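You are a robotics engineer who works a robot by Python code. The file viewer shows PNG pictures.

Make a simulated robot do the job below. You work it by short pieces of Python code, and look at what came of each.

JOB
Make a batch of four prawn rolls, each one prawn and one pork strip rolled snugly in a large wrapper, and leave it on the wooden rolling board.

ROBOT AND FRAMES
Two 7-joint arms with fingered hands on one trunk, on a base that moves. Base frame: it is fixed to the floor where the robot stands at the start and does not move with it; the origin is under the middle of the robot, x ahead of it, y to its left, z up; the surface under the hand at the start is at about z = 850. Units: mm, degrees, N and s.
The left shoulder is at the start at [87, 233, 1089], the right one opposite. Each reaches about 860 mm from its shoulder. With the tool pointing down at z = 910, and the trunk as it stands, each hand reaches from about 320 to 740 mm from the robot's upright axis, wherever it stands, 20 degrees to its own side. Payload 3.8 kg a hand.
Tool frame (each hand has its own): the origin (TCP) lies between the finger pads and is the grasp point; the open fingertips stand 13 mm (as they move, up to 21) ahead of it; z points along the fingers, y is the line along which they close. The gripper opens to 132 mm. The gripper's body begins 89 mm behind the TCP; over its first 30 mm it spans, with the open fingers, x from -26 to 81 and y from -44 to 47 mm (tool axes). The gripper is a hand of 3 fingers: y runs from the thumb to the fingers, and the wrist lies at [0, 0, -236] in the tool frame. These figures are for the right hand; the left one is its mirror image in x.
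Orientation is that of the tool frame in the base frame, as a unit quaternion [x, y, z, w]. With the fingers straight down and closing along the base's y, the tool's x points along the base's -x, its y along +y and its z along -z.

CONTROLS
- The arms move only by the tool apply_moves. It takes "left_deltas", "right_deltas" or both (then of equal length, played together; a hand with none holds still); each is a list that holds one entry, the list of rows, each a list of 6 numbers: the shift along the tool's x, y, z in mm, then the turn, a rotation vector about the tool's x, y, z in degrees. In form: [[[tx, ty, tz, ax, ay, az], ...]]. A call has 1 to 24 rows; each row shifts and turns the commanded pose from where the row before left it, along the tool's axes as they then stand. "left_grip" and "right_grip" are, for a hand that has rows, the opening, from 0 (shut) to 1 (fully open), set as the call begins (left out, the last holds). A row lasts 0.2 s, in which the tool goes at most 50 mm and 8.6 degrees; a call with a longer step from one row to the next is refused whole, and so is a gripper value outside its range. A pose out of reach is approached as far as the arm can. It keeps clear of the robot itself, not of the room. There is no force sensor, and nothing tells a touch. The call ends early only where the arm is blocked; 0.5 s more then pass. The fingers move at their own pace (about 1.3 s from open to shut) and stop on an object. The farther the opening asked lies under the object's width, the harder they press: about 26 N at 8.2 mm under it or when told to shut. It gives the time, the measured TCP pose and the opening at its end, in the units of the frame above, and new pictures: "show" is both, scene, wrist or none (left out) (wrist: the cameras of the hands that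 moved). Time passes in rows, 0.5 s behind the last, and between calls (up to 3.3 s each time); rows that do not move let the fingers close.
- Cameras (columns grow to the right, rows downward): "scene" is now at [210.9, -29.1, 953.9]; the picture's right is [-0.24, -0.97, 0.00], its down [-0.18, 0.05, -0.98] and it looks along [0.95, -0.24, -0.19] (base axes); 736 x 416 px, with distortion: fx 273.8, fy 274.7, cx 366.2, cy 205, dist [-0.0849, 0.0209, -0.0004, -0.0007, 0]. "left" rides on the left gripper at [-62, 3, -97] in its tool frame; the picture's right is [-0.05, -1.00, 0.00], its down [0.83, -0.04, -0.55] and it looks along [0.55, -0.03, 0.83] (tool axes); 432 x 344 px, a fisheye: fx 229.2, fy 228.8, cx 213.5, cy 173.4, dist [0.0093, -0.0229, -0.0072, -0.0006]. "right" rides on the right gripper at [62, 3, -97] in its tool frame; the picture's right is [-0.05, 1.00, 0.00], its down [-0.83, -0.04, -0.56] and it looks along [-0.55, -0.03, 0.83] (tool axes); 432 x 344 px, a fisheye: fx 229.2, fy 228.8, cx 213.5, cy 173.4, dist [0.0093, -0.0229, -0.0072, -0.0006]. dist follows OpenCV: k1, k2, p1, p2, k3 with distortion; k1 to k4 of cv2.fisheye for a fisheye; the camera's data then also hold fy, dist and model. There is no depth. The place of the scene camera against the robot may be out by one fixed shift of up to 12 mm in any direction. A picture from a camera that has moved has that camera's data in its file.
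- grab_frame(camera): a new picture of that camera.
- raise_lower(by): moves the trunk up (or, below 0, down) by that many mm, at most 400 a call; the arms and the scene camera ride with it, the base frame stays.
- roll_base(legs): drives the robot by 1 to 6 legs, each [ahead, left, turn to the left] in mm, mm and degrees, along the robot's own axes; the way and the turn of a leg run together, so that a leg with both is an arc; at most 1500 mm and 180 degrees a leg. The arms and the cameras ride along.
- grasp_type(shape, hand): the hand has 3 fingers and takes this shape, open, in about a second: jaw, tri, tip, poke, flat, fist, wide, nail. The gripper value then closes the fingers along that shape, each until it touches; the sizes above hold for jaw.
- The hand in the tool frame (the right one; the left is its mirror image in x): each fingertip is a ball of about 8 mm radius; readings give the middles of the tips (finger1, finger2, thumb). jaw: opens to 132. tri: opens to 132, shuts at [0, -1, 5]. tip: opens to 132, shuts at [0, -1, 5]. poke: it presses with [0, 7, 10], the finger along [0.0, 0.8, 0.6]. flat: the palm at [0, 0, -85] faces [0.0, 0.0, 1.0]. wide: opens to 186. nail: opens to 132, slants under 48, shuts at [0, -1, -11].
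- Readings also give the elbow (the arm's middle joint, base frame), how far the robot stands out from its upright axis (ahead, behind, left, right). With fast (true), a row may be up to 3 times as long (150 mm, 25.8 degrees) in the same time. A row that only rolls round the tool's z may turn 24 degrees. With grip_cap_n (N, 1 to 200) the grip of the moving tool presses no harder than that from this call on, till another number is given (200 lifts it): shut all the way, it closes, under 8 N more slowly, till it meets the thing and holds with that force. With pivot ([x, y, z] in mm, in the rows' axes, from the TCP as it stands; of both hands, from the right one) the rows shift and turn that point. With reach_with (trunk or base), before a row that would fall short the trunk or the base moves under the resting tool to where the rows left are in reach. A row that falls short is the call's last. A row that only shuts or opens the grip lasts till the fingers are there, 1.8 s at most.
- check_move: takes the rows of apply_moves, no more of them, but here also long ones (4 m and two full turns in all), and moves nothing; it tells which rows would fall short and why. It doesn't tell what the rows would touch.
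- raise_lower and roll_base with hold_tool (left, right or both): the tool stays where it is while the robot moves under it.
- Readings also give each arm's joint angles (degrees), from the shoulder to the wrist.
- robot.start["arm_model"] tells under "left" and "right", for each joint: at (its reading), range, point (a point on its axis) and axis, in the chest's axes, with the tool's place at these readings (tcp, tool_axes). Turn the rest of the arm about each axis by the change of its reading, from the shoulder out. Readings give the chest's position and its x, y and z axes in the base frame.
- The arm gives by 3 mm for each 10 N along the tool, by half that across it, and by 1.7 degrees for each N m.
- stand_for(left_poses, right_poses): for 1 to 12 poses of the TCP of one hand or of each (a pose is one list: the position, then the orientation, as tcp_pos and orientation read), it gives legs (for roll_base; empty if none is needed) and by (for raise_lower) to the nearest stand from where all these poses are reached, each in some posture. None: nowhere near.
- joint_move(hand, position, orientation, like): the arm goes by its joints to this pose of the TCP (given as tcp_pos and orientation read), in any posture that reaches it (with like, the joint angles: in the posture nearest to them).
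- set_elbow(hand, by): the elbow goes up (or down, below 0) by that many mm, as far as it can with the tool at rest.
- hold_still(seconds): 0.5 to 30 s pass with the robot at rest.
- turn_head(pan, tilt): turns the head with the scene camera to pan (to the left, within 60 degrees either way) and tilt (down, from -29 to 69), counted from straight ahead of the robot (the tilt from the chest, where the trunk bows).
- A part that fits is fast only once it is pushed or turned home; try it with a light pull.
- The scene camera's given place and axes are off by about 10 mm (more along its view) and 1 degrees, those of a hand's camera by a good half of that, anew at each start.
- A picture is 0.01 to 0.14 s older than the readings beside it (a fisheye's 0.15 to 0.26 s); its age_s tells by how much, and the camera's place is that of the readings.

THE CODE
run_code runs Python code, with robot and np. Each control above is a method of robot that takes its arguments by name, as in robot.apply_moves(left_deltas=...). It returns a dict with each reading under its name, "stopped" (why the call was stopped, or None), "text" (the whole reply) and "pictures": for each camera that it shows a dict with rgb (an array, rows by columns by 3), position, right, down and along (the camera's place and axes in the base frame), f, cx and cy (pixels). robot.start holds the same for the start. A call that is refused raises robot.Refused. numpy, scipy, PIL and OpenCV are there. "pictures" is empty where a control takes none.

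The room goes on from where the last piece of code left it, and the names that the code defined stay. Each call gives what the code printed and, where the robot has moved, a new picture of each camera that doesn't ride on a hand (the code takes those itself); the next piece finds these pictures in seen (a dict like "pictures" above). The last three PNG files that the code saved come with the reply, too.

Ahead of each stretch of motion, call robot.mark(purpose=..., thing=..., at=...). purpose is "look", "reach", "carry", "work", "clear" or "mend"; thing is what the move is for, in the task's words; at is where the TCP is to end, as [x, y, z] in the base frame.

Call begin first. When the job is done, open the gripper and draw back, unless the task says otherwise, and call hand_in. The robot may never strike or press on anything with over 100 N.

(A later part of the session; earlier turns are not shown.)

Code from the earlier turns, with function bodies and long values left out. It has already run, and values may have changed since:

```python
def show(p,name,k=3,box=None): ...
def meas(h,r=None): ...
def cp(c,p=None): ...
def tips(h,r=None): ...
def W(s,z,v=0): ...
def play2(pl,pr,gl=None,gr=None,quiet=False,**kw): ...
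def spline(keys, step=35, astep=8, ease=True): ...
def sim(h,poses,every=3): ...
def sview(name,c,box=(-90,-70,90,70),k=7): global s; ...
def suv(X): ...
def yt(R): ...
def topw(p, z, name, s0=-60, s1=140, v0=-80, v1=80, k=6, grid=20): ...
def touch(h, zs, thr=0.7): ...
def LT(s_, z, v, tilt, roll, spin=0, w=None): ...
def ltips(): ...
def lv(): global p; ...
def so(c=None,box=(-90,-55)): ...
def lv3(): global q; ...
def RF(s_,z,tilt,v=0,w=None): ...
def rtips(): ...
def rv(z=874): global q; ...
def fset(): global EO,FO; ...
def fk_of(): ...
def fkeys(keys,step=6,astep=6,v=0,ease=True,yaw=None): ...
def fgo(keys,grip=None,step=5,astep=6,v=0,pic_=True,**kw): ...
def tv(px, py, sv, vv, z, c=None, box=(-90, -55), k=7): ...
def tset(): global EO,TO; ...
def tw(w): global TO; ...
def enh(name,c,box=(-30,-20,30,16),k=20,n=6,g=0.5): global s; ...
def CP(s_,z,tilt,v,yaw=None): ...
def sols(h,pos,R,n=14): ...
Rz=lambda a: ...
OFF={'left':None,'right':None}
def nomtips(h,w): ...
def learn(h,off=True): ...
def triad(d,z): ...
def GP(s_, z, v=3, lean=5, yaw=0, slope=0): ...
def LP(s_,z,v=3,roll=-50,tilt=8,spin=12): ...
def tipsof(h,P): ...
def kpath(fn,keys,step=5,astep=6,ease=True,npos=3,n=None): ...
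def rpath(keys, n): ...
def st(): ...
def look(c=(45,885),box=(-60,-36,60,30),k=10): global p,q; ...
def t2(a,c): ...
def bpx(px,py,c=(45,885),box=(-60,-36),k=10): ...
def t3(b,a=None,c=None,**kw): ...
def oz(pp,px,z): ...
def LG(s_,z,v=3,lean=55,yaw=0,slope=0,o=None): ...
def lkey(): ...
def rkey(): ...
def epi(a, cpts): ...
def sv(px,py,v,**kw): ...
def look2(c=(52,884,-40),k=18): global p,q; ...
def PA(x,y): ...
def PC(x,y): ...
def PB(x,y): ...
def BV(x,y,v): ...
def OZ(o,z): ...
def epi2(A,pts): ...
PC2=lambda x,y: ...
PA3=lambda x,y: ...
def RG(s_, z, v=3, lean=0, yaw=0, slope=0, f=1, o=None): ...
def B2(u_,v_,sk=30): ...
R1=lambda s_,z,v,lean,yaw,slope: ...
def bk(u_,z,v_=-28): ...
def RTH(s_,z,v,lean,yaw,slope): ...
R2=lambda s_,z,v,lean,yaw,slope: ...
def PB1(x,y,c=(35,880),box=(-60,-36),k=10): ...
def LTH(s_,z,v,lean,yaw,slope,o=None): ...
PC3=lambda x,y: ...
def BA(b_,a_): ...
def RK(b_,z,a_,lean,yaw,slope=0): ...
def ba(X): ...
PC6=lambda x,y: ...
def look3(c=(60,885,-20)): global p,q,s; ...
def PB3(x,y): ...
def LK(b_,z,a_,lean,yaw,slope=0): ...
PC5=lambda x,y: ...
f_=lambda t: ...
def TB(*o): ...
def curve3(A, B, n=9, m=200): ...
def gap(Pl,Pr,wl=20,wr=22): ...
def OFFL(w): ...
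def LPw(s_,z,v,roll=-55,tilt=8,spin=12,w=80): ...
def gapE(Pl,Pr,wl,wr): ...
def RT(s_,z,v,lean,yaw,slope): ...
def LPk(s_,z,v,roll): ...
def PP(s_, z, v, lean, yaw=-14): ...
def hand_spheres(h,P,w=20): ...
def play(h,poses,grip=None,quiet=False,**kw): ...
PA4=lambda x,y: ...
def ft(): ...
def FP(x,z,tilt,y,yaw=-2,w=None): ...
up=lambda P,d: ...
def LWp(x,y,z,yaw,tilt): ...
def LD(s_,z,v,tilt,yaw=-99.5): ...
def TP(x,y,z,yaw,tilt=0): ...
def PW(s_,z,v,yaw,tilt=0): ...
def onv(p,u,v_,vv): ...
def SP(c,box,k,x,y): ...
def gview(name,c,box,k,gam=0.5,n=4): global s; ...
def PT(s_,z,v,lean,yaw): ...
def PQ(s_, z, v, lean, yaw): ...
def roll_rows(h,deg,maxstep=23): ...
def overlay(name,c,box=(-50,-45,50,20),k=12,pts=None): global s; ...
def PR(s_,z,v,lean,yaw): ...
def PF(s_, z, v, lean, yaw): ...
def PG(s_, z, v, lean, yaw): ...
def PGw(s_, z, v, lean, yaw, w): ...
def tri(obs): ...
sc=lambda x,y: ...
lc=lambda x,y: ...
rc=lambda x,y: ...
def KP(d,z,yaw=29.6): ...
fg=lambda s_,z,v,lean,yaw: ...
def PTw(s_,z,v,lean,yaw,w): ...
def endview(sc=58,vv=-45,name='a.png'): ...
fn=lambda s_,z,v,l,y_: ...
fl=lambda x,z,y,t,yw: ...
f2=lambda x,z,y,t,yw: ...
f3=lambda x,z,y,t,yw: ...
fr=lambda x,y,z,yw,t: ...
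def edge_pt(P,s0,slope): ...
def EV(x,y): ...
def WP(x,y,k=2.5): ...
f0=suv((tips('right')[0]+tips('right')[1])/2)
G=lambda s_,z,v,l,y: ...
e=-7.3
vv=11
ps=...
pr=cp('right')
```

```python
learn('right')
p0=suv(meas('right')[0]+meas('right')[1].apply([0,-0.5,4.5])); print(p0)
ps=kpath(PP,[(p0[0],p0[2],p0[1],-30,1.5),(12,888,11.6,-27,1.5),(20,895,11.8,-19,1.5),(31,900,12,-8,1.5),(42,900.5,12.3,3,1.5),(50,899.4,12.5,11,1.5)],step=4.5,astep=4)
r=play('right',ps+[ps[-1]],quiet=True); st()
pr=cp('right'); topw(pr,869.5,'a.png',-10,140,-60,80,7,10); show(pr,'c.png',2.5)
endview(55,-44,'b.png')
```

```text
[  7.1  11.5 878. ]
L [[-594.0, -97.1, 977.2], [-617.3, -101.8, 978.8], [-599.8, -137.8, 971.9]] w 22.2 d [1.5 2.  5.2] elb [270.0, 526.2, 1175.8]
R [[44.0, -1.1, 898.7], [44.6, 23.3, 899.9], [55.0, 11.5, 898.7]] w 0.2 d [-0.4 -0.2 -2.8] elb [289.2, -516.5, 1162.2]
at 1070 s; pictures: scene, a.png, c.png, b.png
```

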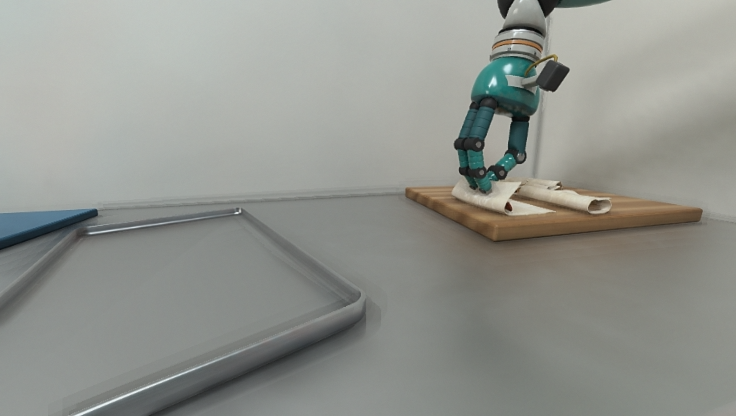

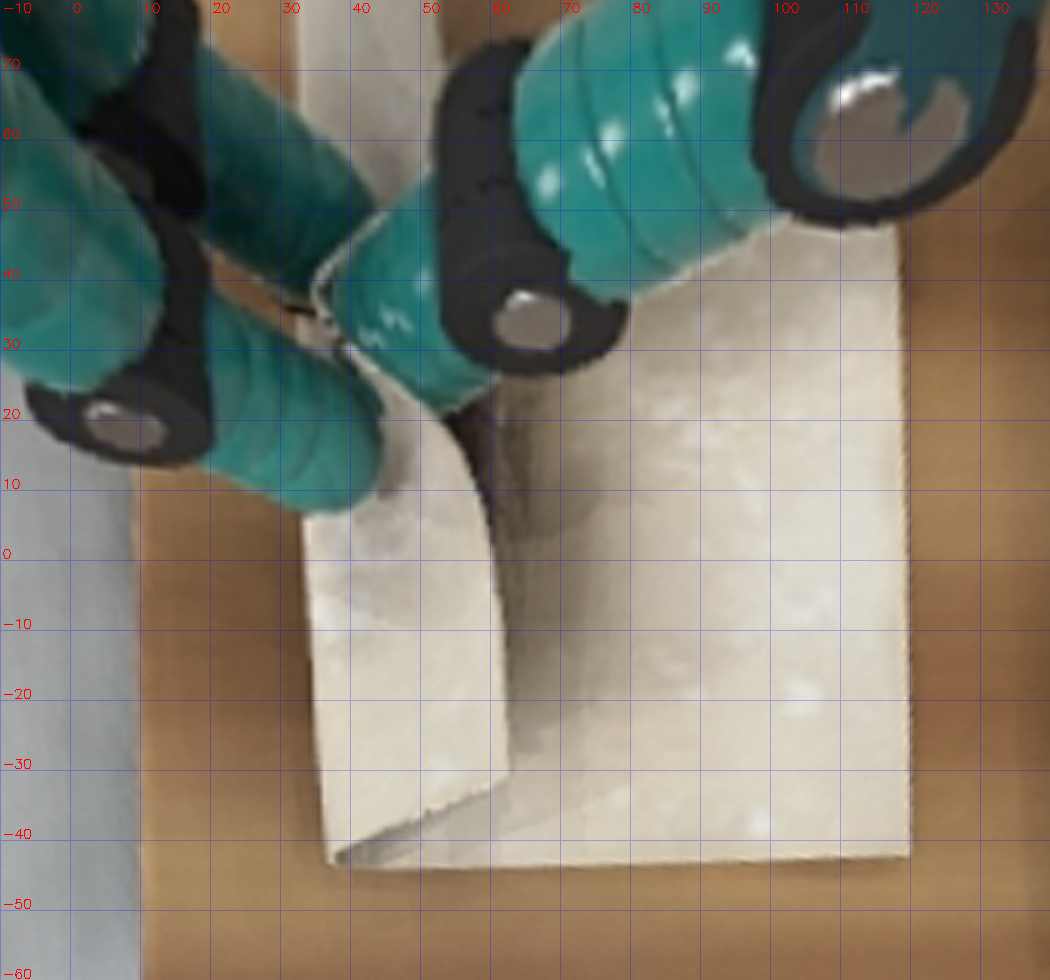

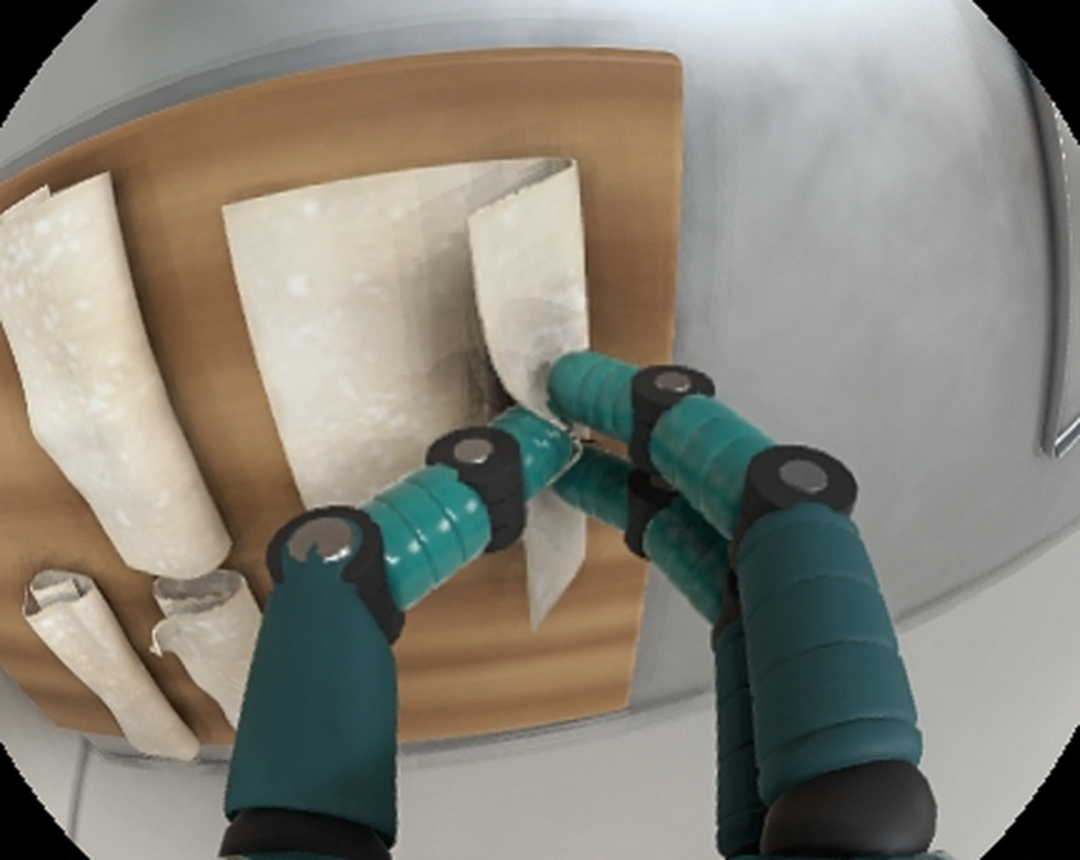

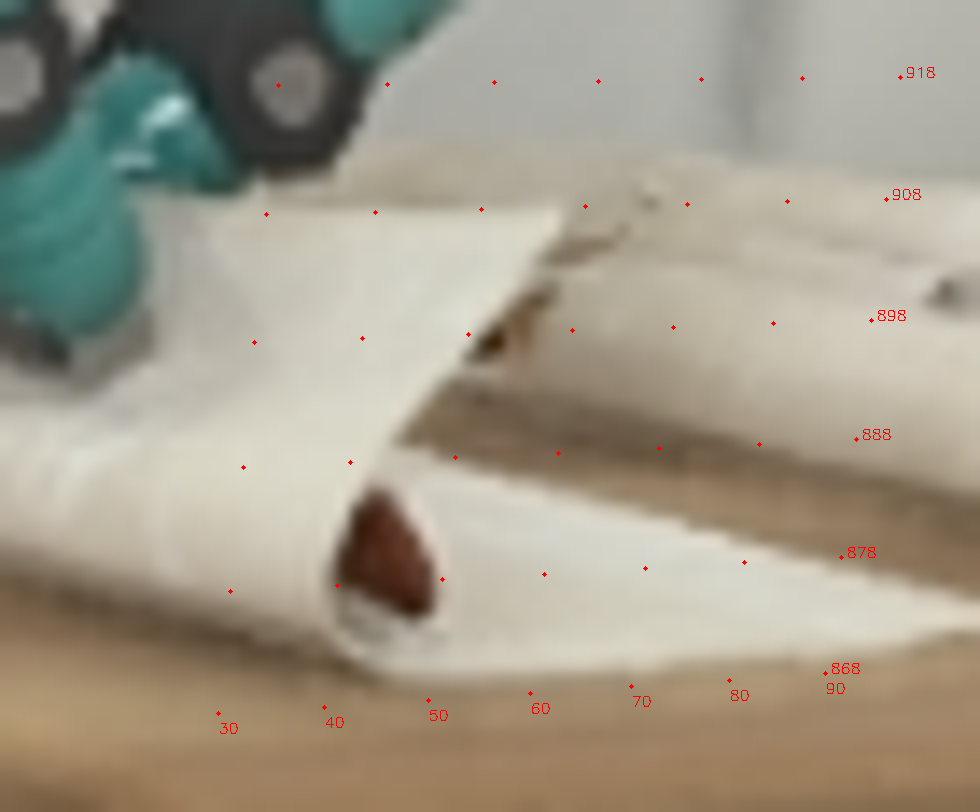

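```python
learn('right')
p0=suv(meas('right')[0]+meas('right')[1].apply([0,-0.5,4.5])); print(p0)
ps=kpath(PP,[(p0[0],p0[2],p0[1],11,1.5),(54,898.6,12,15,1.5),(57.5,897.6,12.2,19,1.5)],step=3,astep=3)
r=play('right',ps+[ps[-1]],quiet=True); st()
pr=cp('right'); topw(pr,869.5,'a.png',-10,140,-60,80,7,10); topw(pr,878,'c.png',-10,140,-60,80,7,10)
endview(55,-44,'b.png')
```

```text
[ 52.3  11.6 898.8]
L [[-594.0, -97.1, 977.2], [-617.3, -101.8, 978.8], [-599.8, -137.8, 971.9]] w 22.2 d [1.5 2.  5.2] elb [270.0, 526.2, 1175.8]
R [[51.7, 0.3, 898.4], [51.1, 24.4, 899.2], [61.2, 12.5, 896.6]] w 0.2 d [-0.7  0.9 -2.2] elb [274.1, -526.8, 1155.8]
at 1071 s; pictures: scene, a.png, c.png, b.png
```

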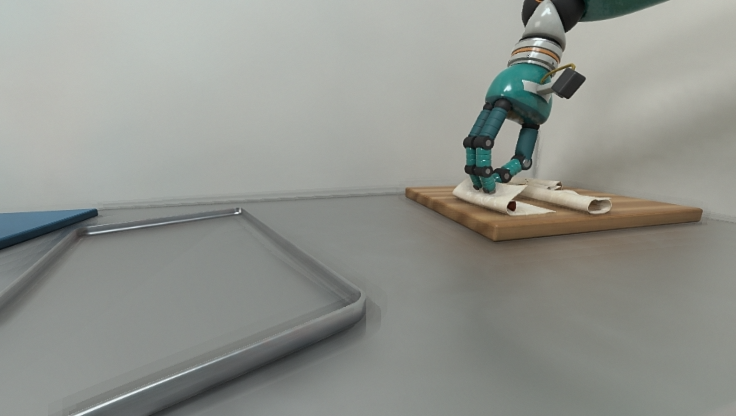

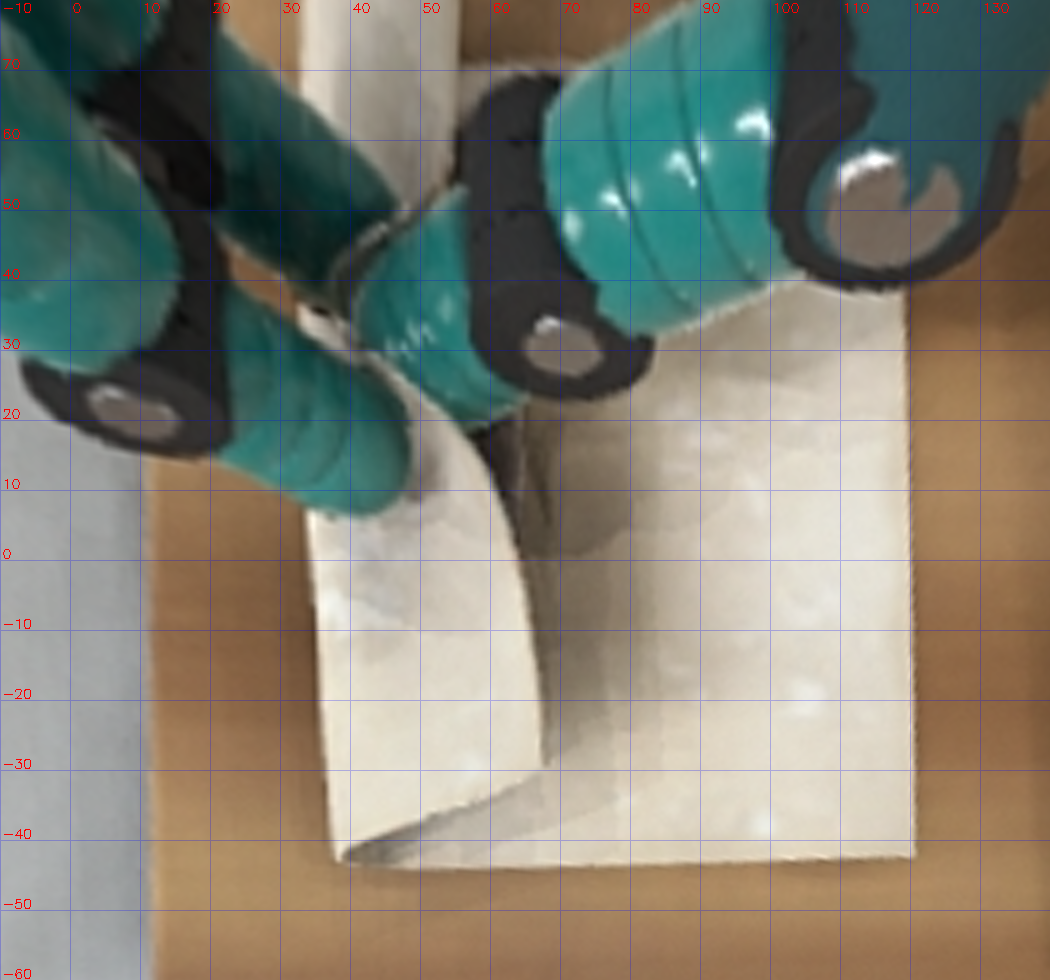

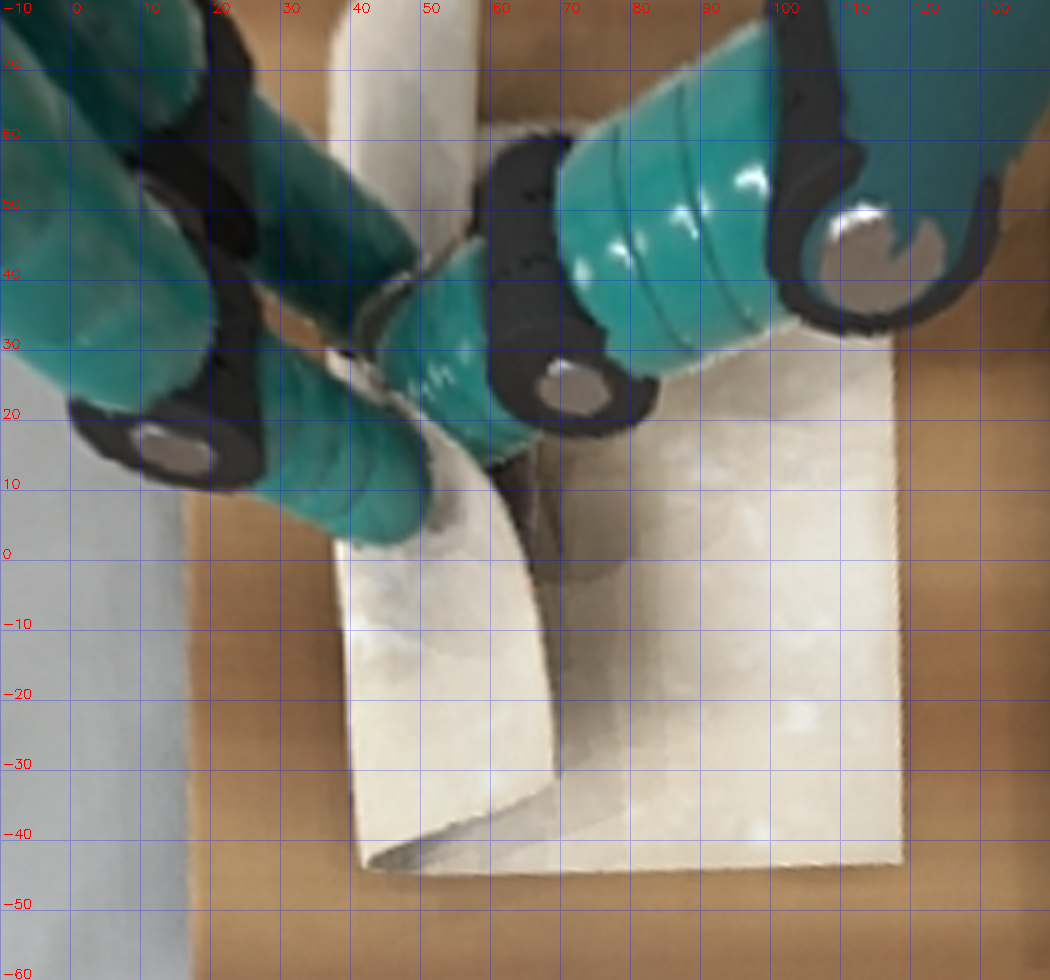

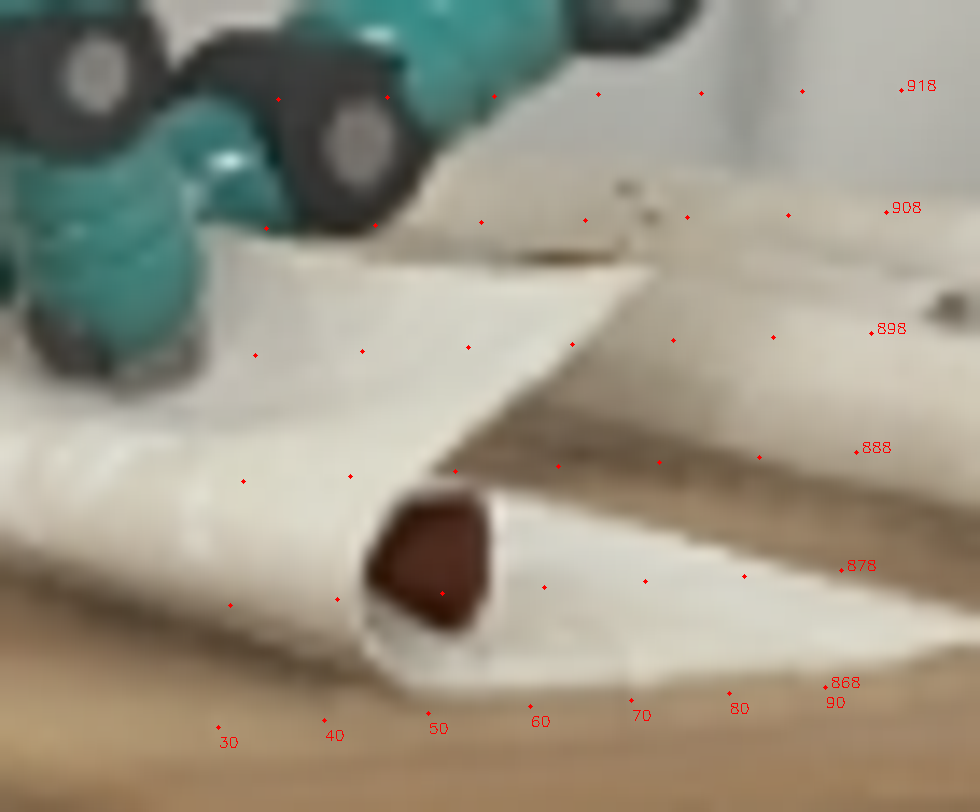

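```python
learn('right')
p0=suv(meas('right')[0]+meas('right')[1].apply([0,-0.5,4.5])); print(p0)
ps=kpath(PP,[(p0[0],p0[2],p0[1],19,1.5),(p0[0]+4.5,896.2,p0[1]-2.2,20,1.0)],n=3)
r=play('right',ps+[ps[-1]],quiet=True); st()
pr=cp('right'); topw(pr,869.5,'a.png',-10,140,-60,80,7,10); topw(pr,878,'c.png',-10,140,-60,80,7,10)
endview(55,-44,'b.png')
```

```text
[ 58.5  12.6 897.1]
L [[-594.1, -97.2, 977.2], [-617.4, -101.9, 978.8], [-599.9, -137.8, 971.9]] w 22.2 d [1.5 1.9 5.2] elb [270.0, 526.2, 1175.8]
R [[54.4, -2.4, 896.8], [54.0, 21.7, 897.7], [64.0, 9.8, 894.9]] w 0.2 d [-0.4 -0.9 -1.4] elb [268.4, -528.2, 1156.4]
at 1072 s; pictures: scene, a.png, c.png, b.png
```

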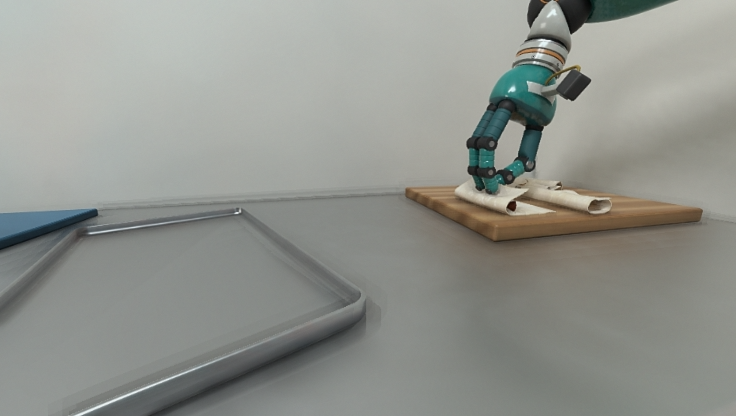

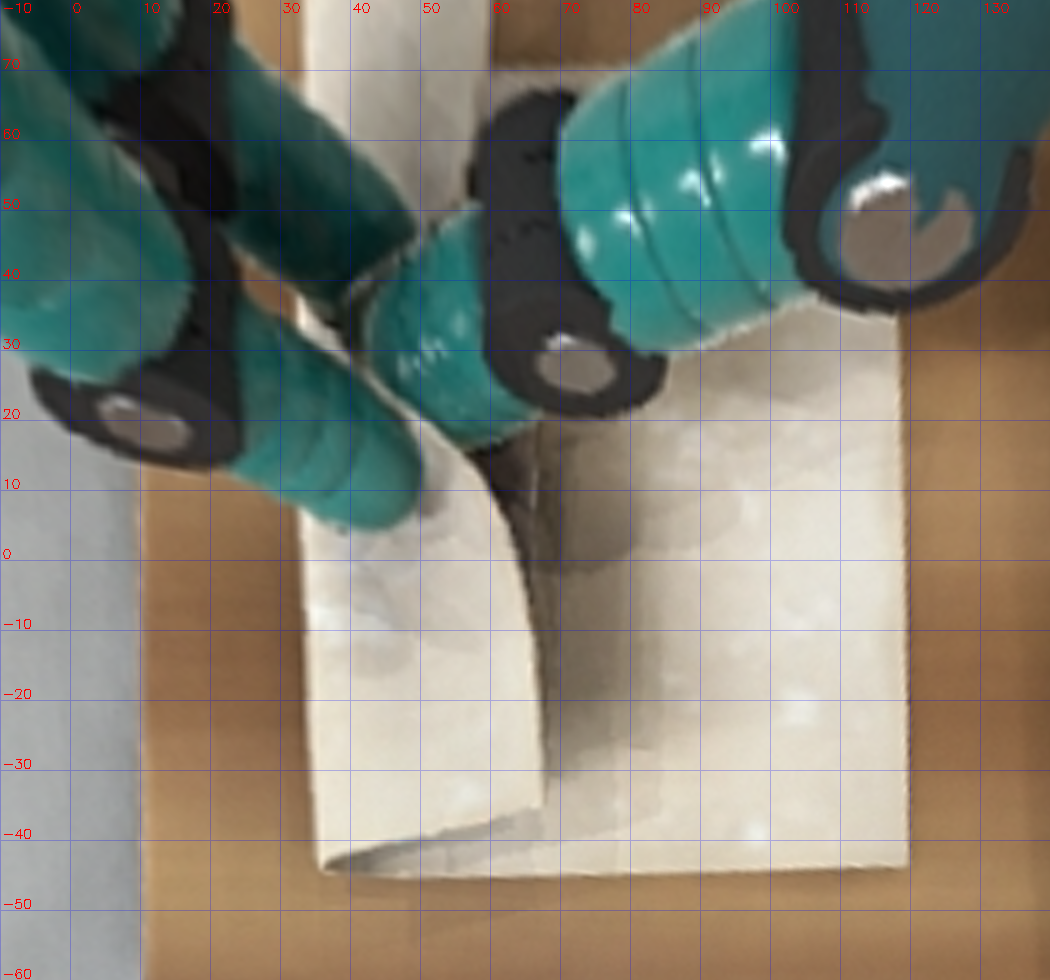

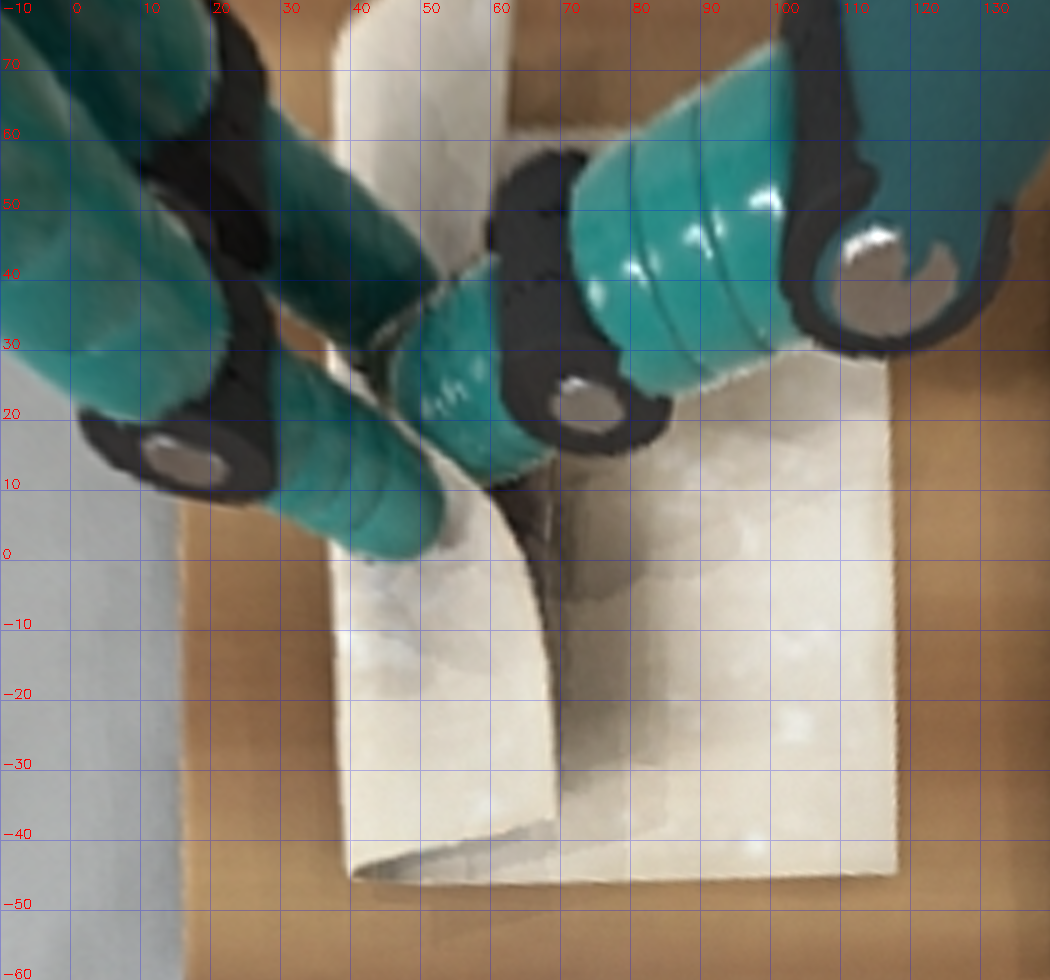

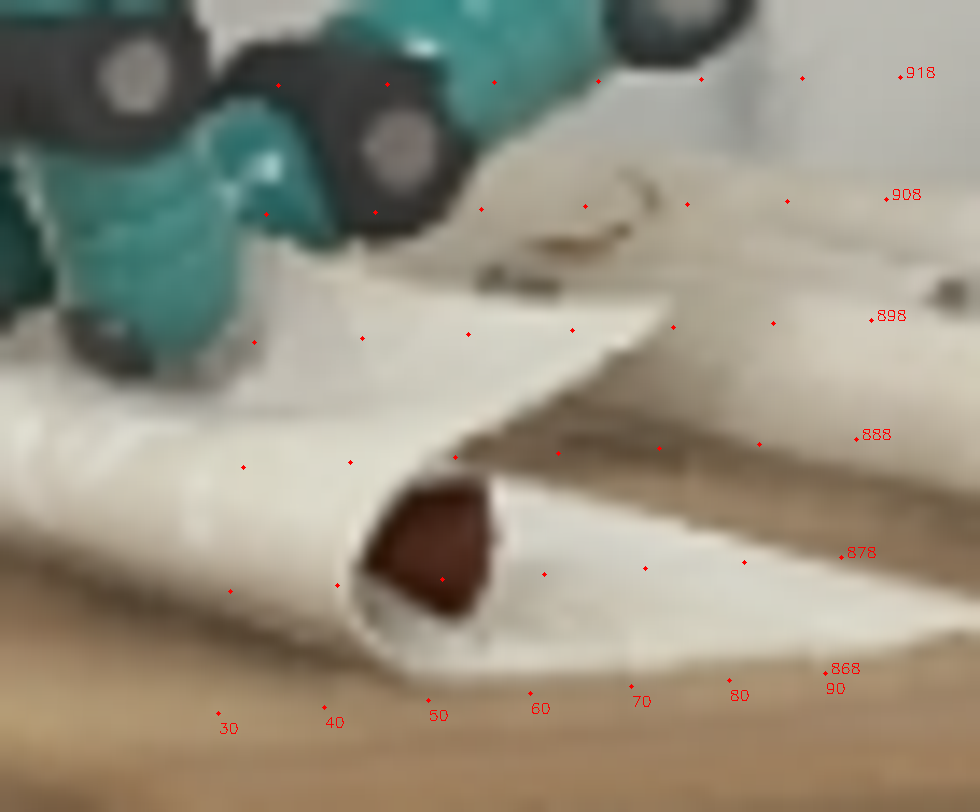

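```python
learn('right')
p0=suv(meas('right')[0]+meas('right')[1].apply([0,-0.5,4.5])); print(p0)
ps=kpath(PP,[(p0[0],p0[2],p0[1],20,1.0),(p0[0]+4.2,p0[2]+0.6,p0[1],20,1.0)],n=3)
r=play('right',ps+[ps[-1]],quiet=True); st()
pr=cp('right'); topw(pr,869.5,'a.png',-10,140,-60,80,7,10); topw(pr,878,'c.png',-10,140,-60,80,7,10)
endview(55,-44,'b.png')
```

```text
[ 61.3   9.9 895.4]
L [[-594.1, -97.0, 976.8], [-617.3, -101.7, 978.4], [-599.8, -137.7, 971.5]] w 22.2 d [1.4 2.  5.6] elb [272.8, 527.2, 1176.0]
R [[59.8, -2.7, 897.9], [59.5, 21.4, 898.8], [69.4, 9.5, 896.0]] w 0.2 d [ 0.1  0.3 -1.9] elb [263.5, -527.7, 1160.6]
at 1075 s; pictures: scene, a.png, c.png, b.png
```

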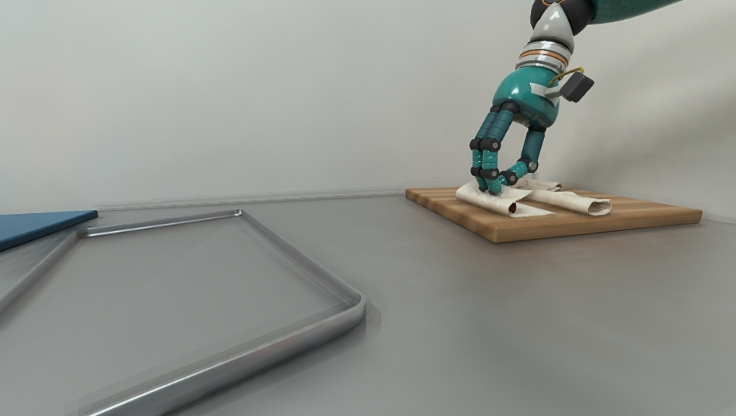

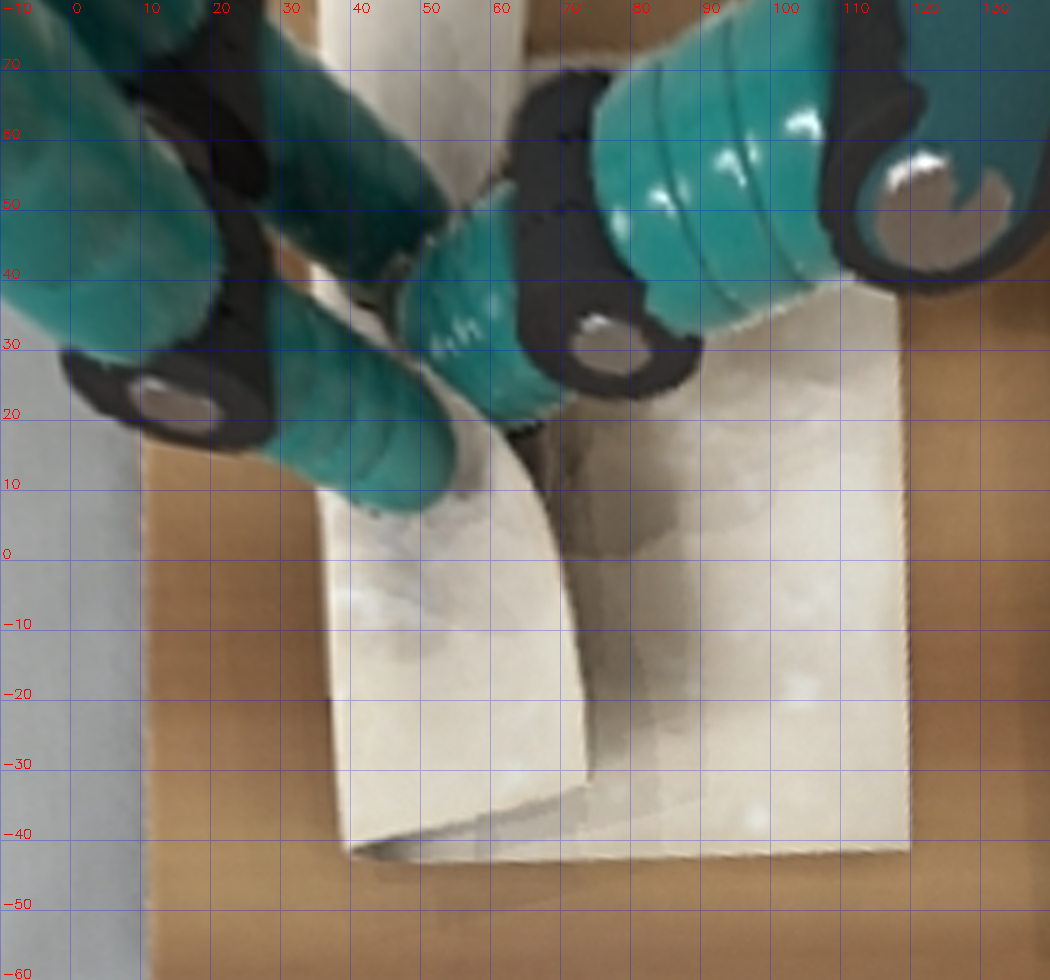

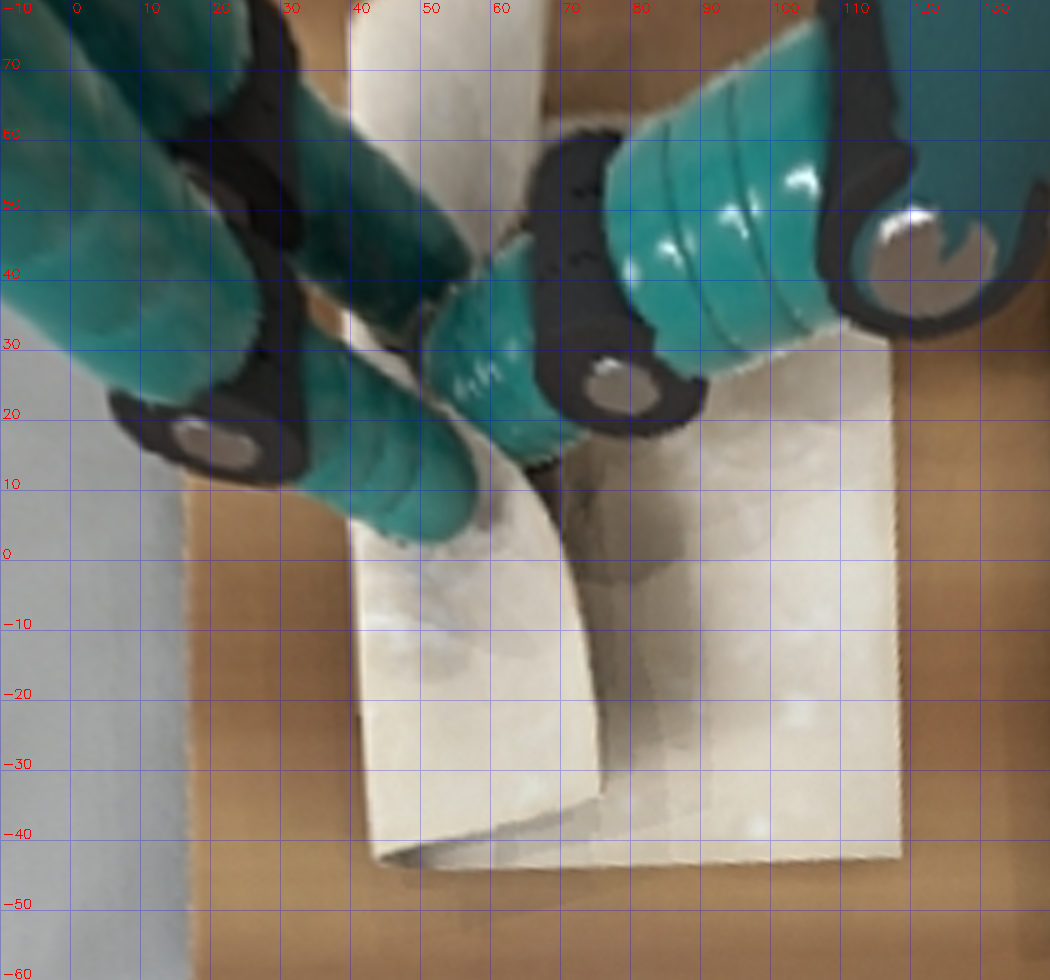

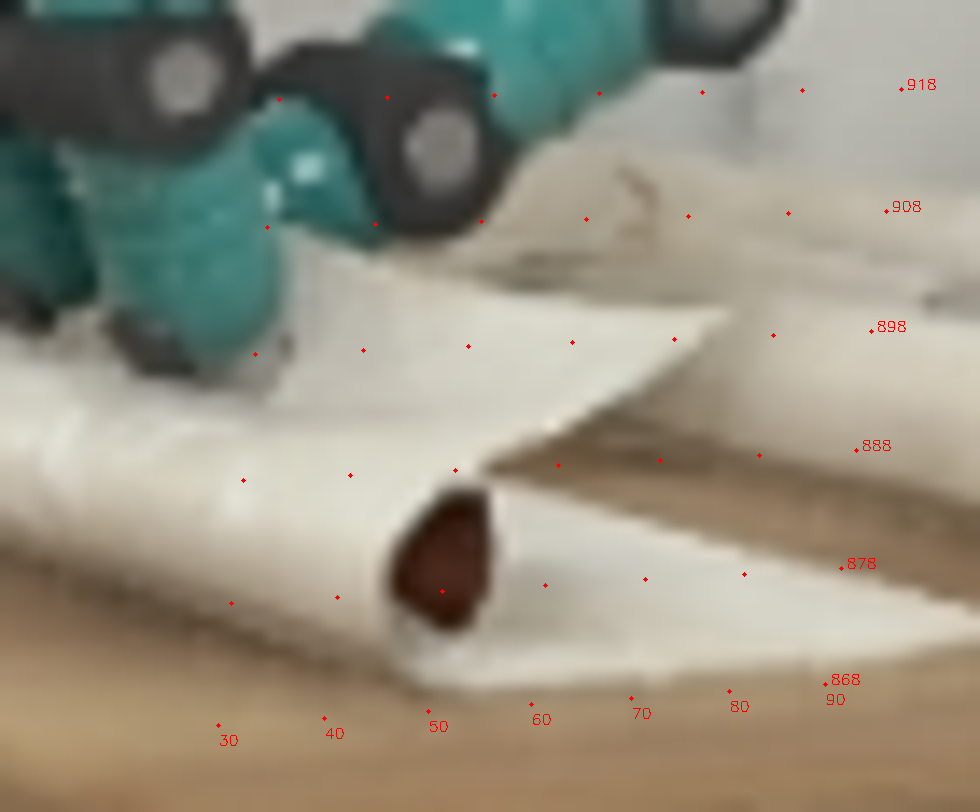

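```python
learn('right')
f0=suv((tips('right')[0]+tips('right')[1])/2); print(f0, OFF['right'])
ps=kpath(PG,[(f0[0],f0[2],f0[1],20,1.0),(58.3,896.3,9.6,13,1.0),(57,894.6,9.6,5,1.0)],step=2.5,astep=4)
r=play('right',ps+[ps[-1]],quiet=True); st()
endview(60,-44,'a.png')
```

```text
[ 59.7   9.3 898.3] [[ 12.2   6.6   5.6]
 [-11.9   7.    4.8]
 [  0.1  -3.2   4.1]]
L [[-594.3, -97.0, 977.1], [-617.5, -101.7, 978.7], [-600.0, -137.6, 971.8]] w 22.2 d [1.3 1.8 5.3] elb [272.8, 527.2, 1176.0]
R [[54.8, -3.1, 895.6], [54.2, 21.0, 896.4], [64.5, 9.2, 896.2]] w 0.2 d [ 0.3 -2.3 -3.3] elb [298.0, -512.8, 1166.8]
at 1076 s; pictures: scene, a.png
```

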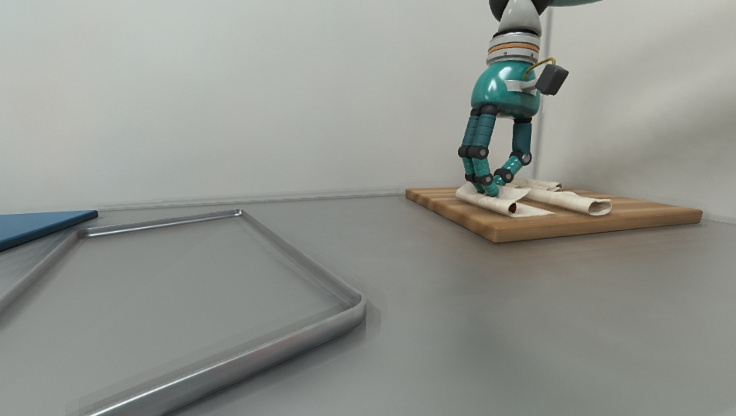

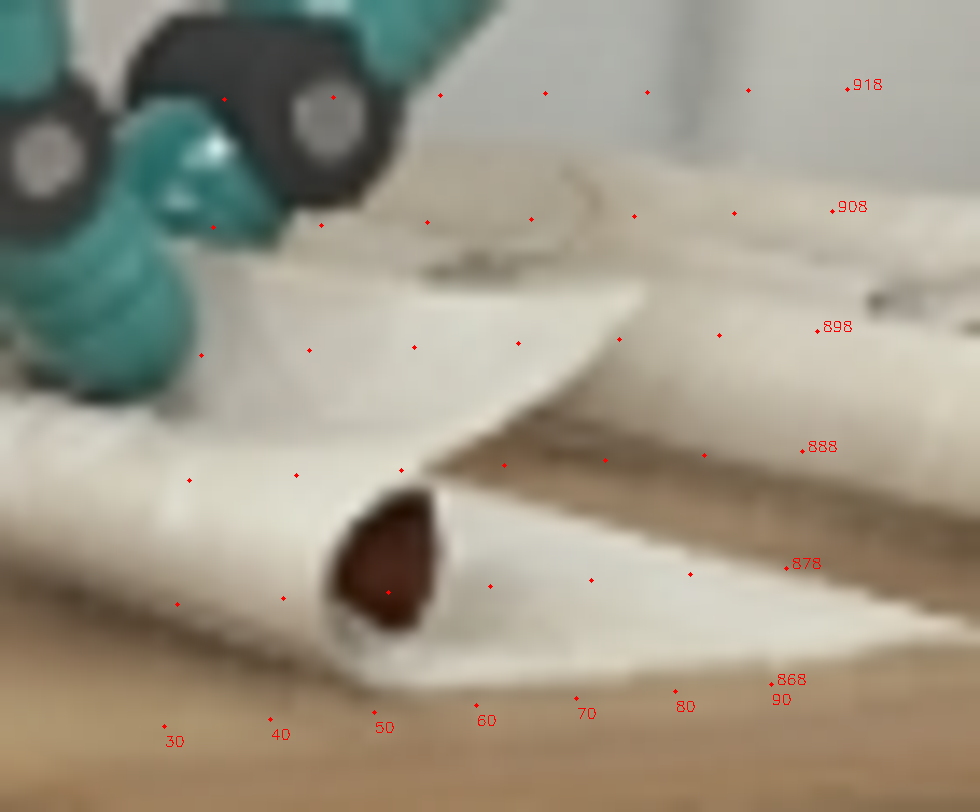

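```python
learn('right')
for w,s_,z in [(6,55.5,895.2),(13,56,894.6),(21,56,894.6)]:
    r=play('right',[PGw(s_,z,9.3,5,1.0,w)]*2,grip=w/132,quiet=True)
st()
pr=cp('right'); topw(pr,869.5,'a.png',-10,140,-60,80,7,10); topw(pr,882,'c.png',-10,140,-60,80,7,10)
endview(60,-44,'b.png')
```

```text
L [[-594.1, -97.0, 977.2], [-617.3, -101.7, 978.8], [-599.8, -137.7, 971.9]] w 22.2 d [1.4 2.  5.2] elb [269.3, 526.7, 1176.7]
R [[57.4, -1.8, 894.8], [57.5, 23.0, 894.4], [94.1, 11.7, 891.6]] w 19.4 d [-1.2 -1.4 -3.4] elb [291.7, -517.3, 1166.4]
at 1078 s; pictures: scene, a.png, c.png, b.png
```

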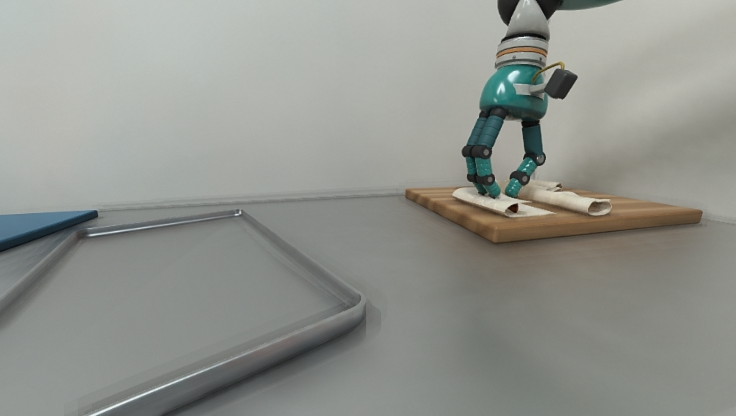

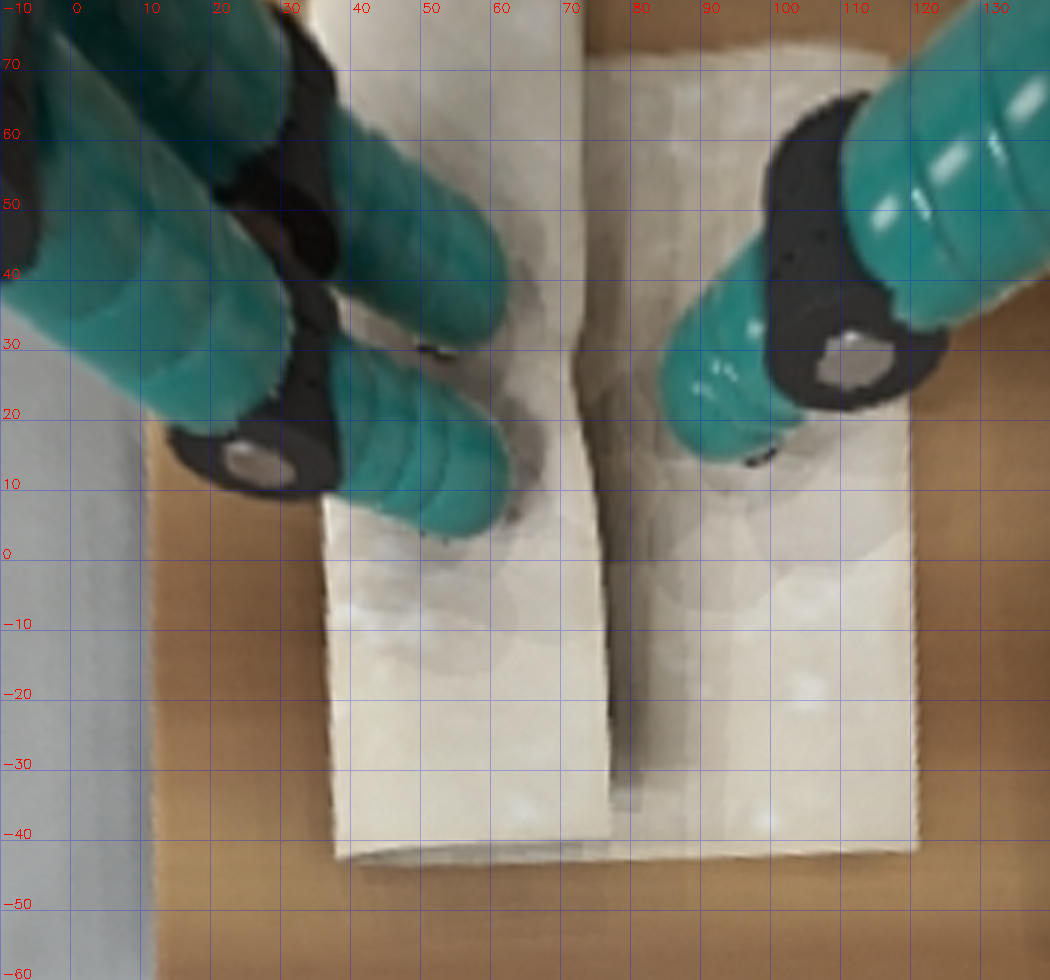

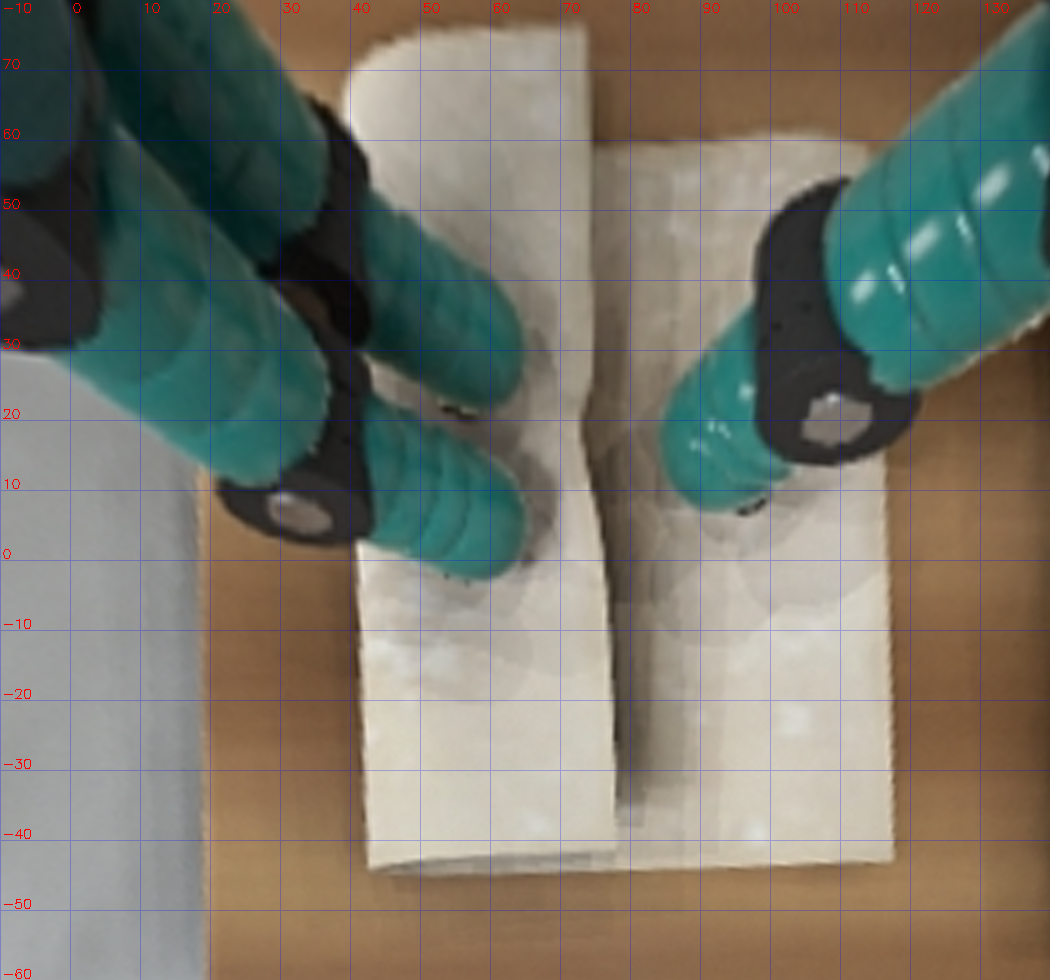

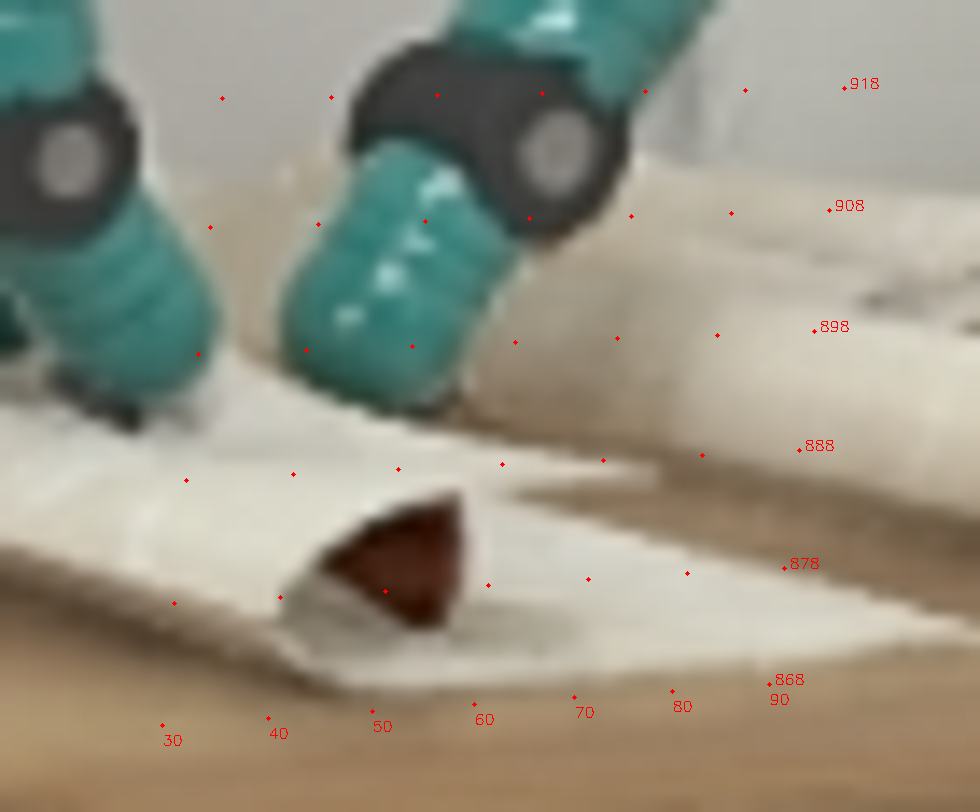

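```python
learn('right')
robot.mark(purpose='reach',thing='half-rolled wrapper, to turn it round',at=[float(x) for x in W(53,886,12)])
G20=lambda s_,z,v,l,y: PGw(s_,z,v,l,y,19.5)
ps=kpath(G20,[(57.4,894.6,10.6,5,1),(57.6,900,10.8,4,1),(52,911,11.5,1,1),(35.5,918,12,0,1)],step=6,astep=4)
r=play('right',ps+[ps[-1]],quiet=True); st()
pr=cp('right'); topw(pr,869.5,'a.png',-10,140,-60,80,7,10); topw(pr,884,'c.png',-10,140,-60,80,7,10)
endview(60,-44,'b.png'); print(r['right_joint angles'], r["right joints allow a turn about the tool's z of"])
```

```text
L [[-594.2, -97.1, 977.1], [-617.4, -101.8, 978.7], [-599.9, -137.7, 971.8]] w 22.2 d [1.4 1.9 5.3] elb [269.3, 526.7, 1176.7]
R [[36.1, -2.1, 916.8], [36.3, 22.7, 916.5], [73.0, 11.4, 916.8]] w 19.6 d [ 0.2 -0.9 -2. ] elb [308.8, -501.9, 1171.9]
[122.8, 85.1, -89.5, 103.4, 105.8, -85.3, -41.6] [210.0, -130.0]
at 1080 s; pictures: scene, a.png, c.png, b.png
```

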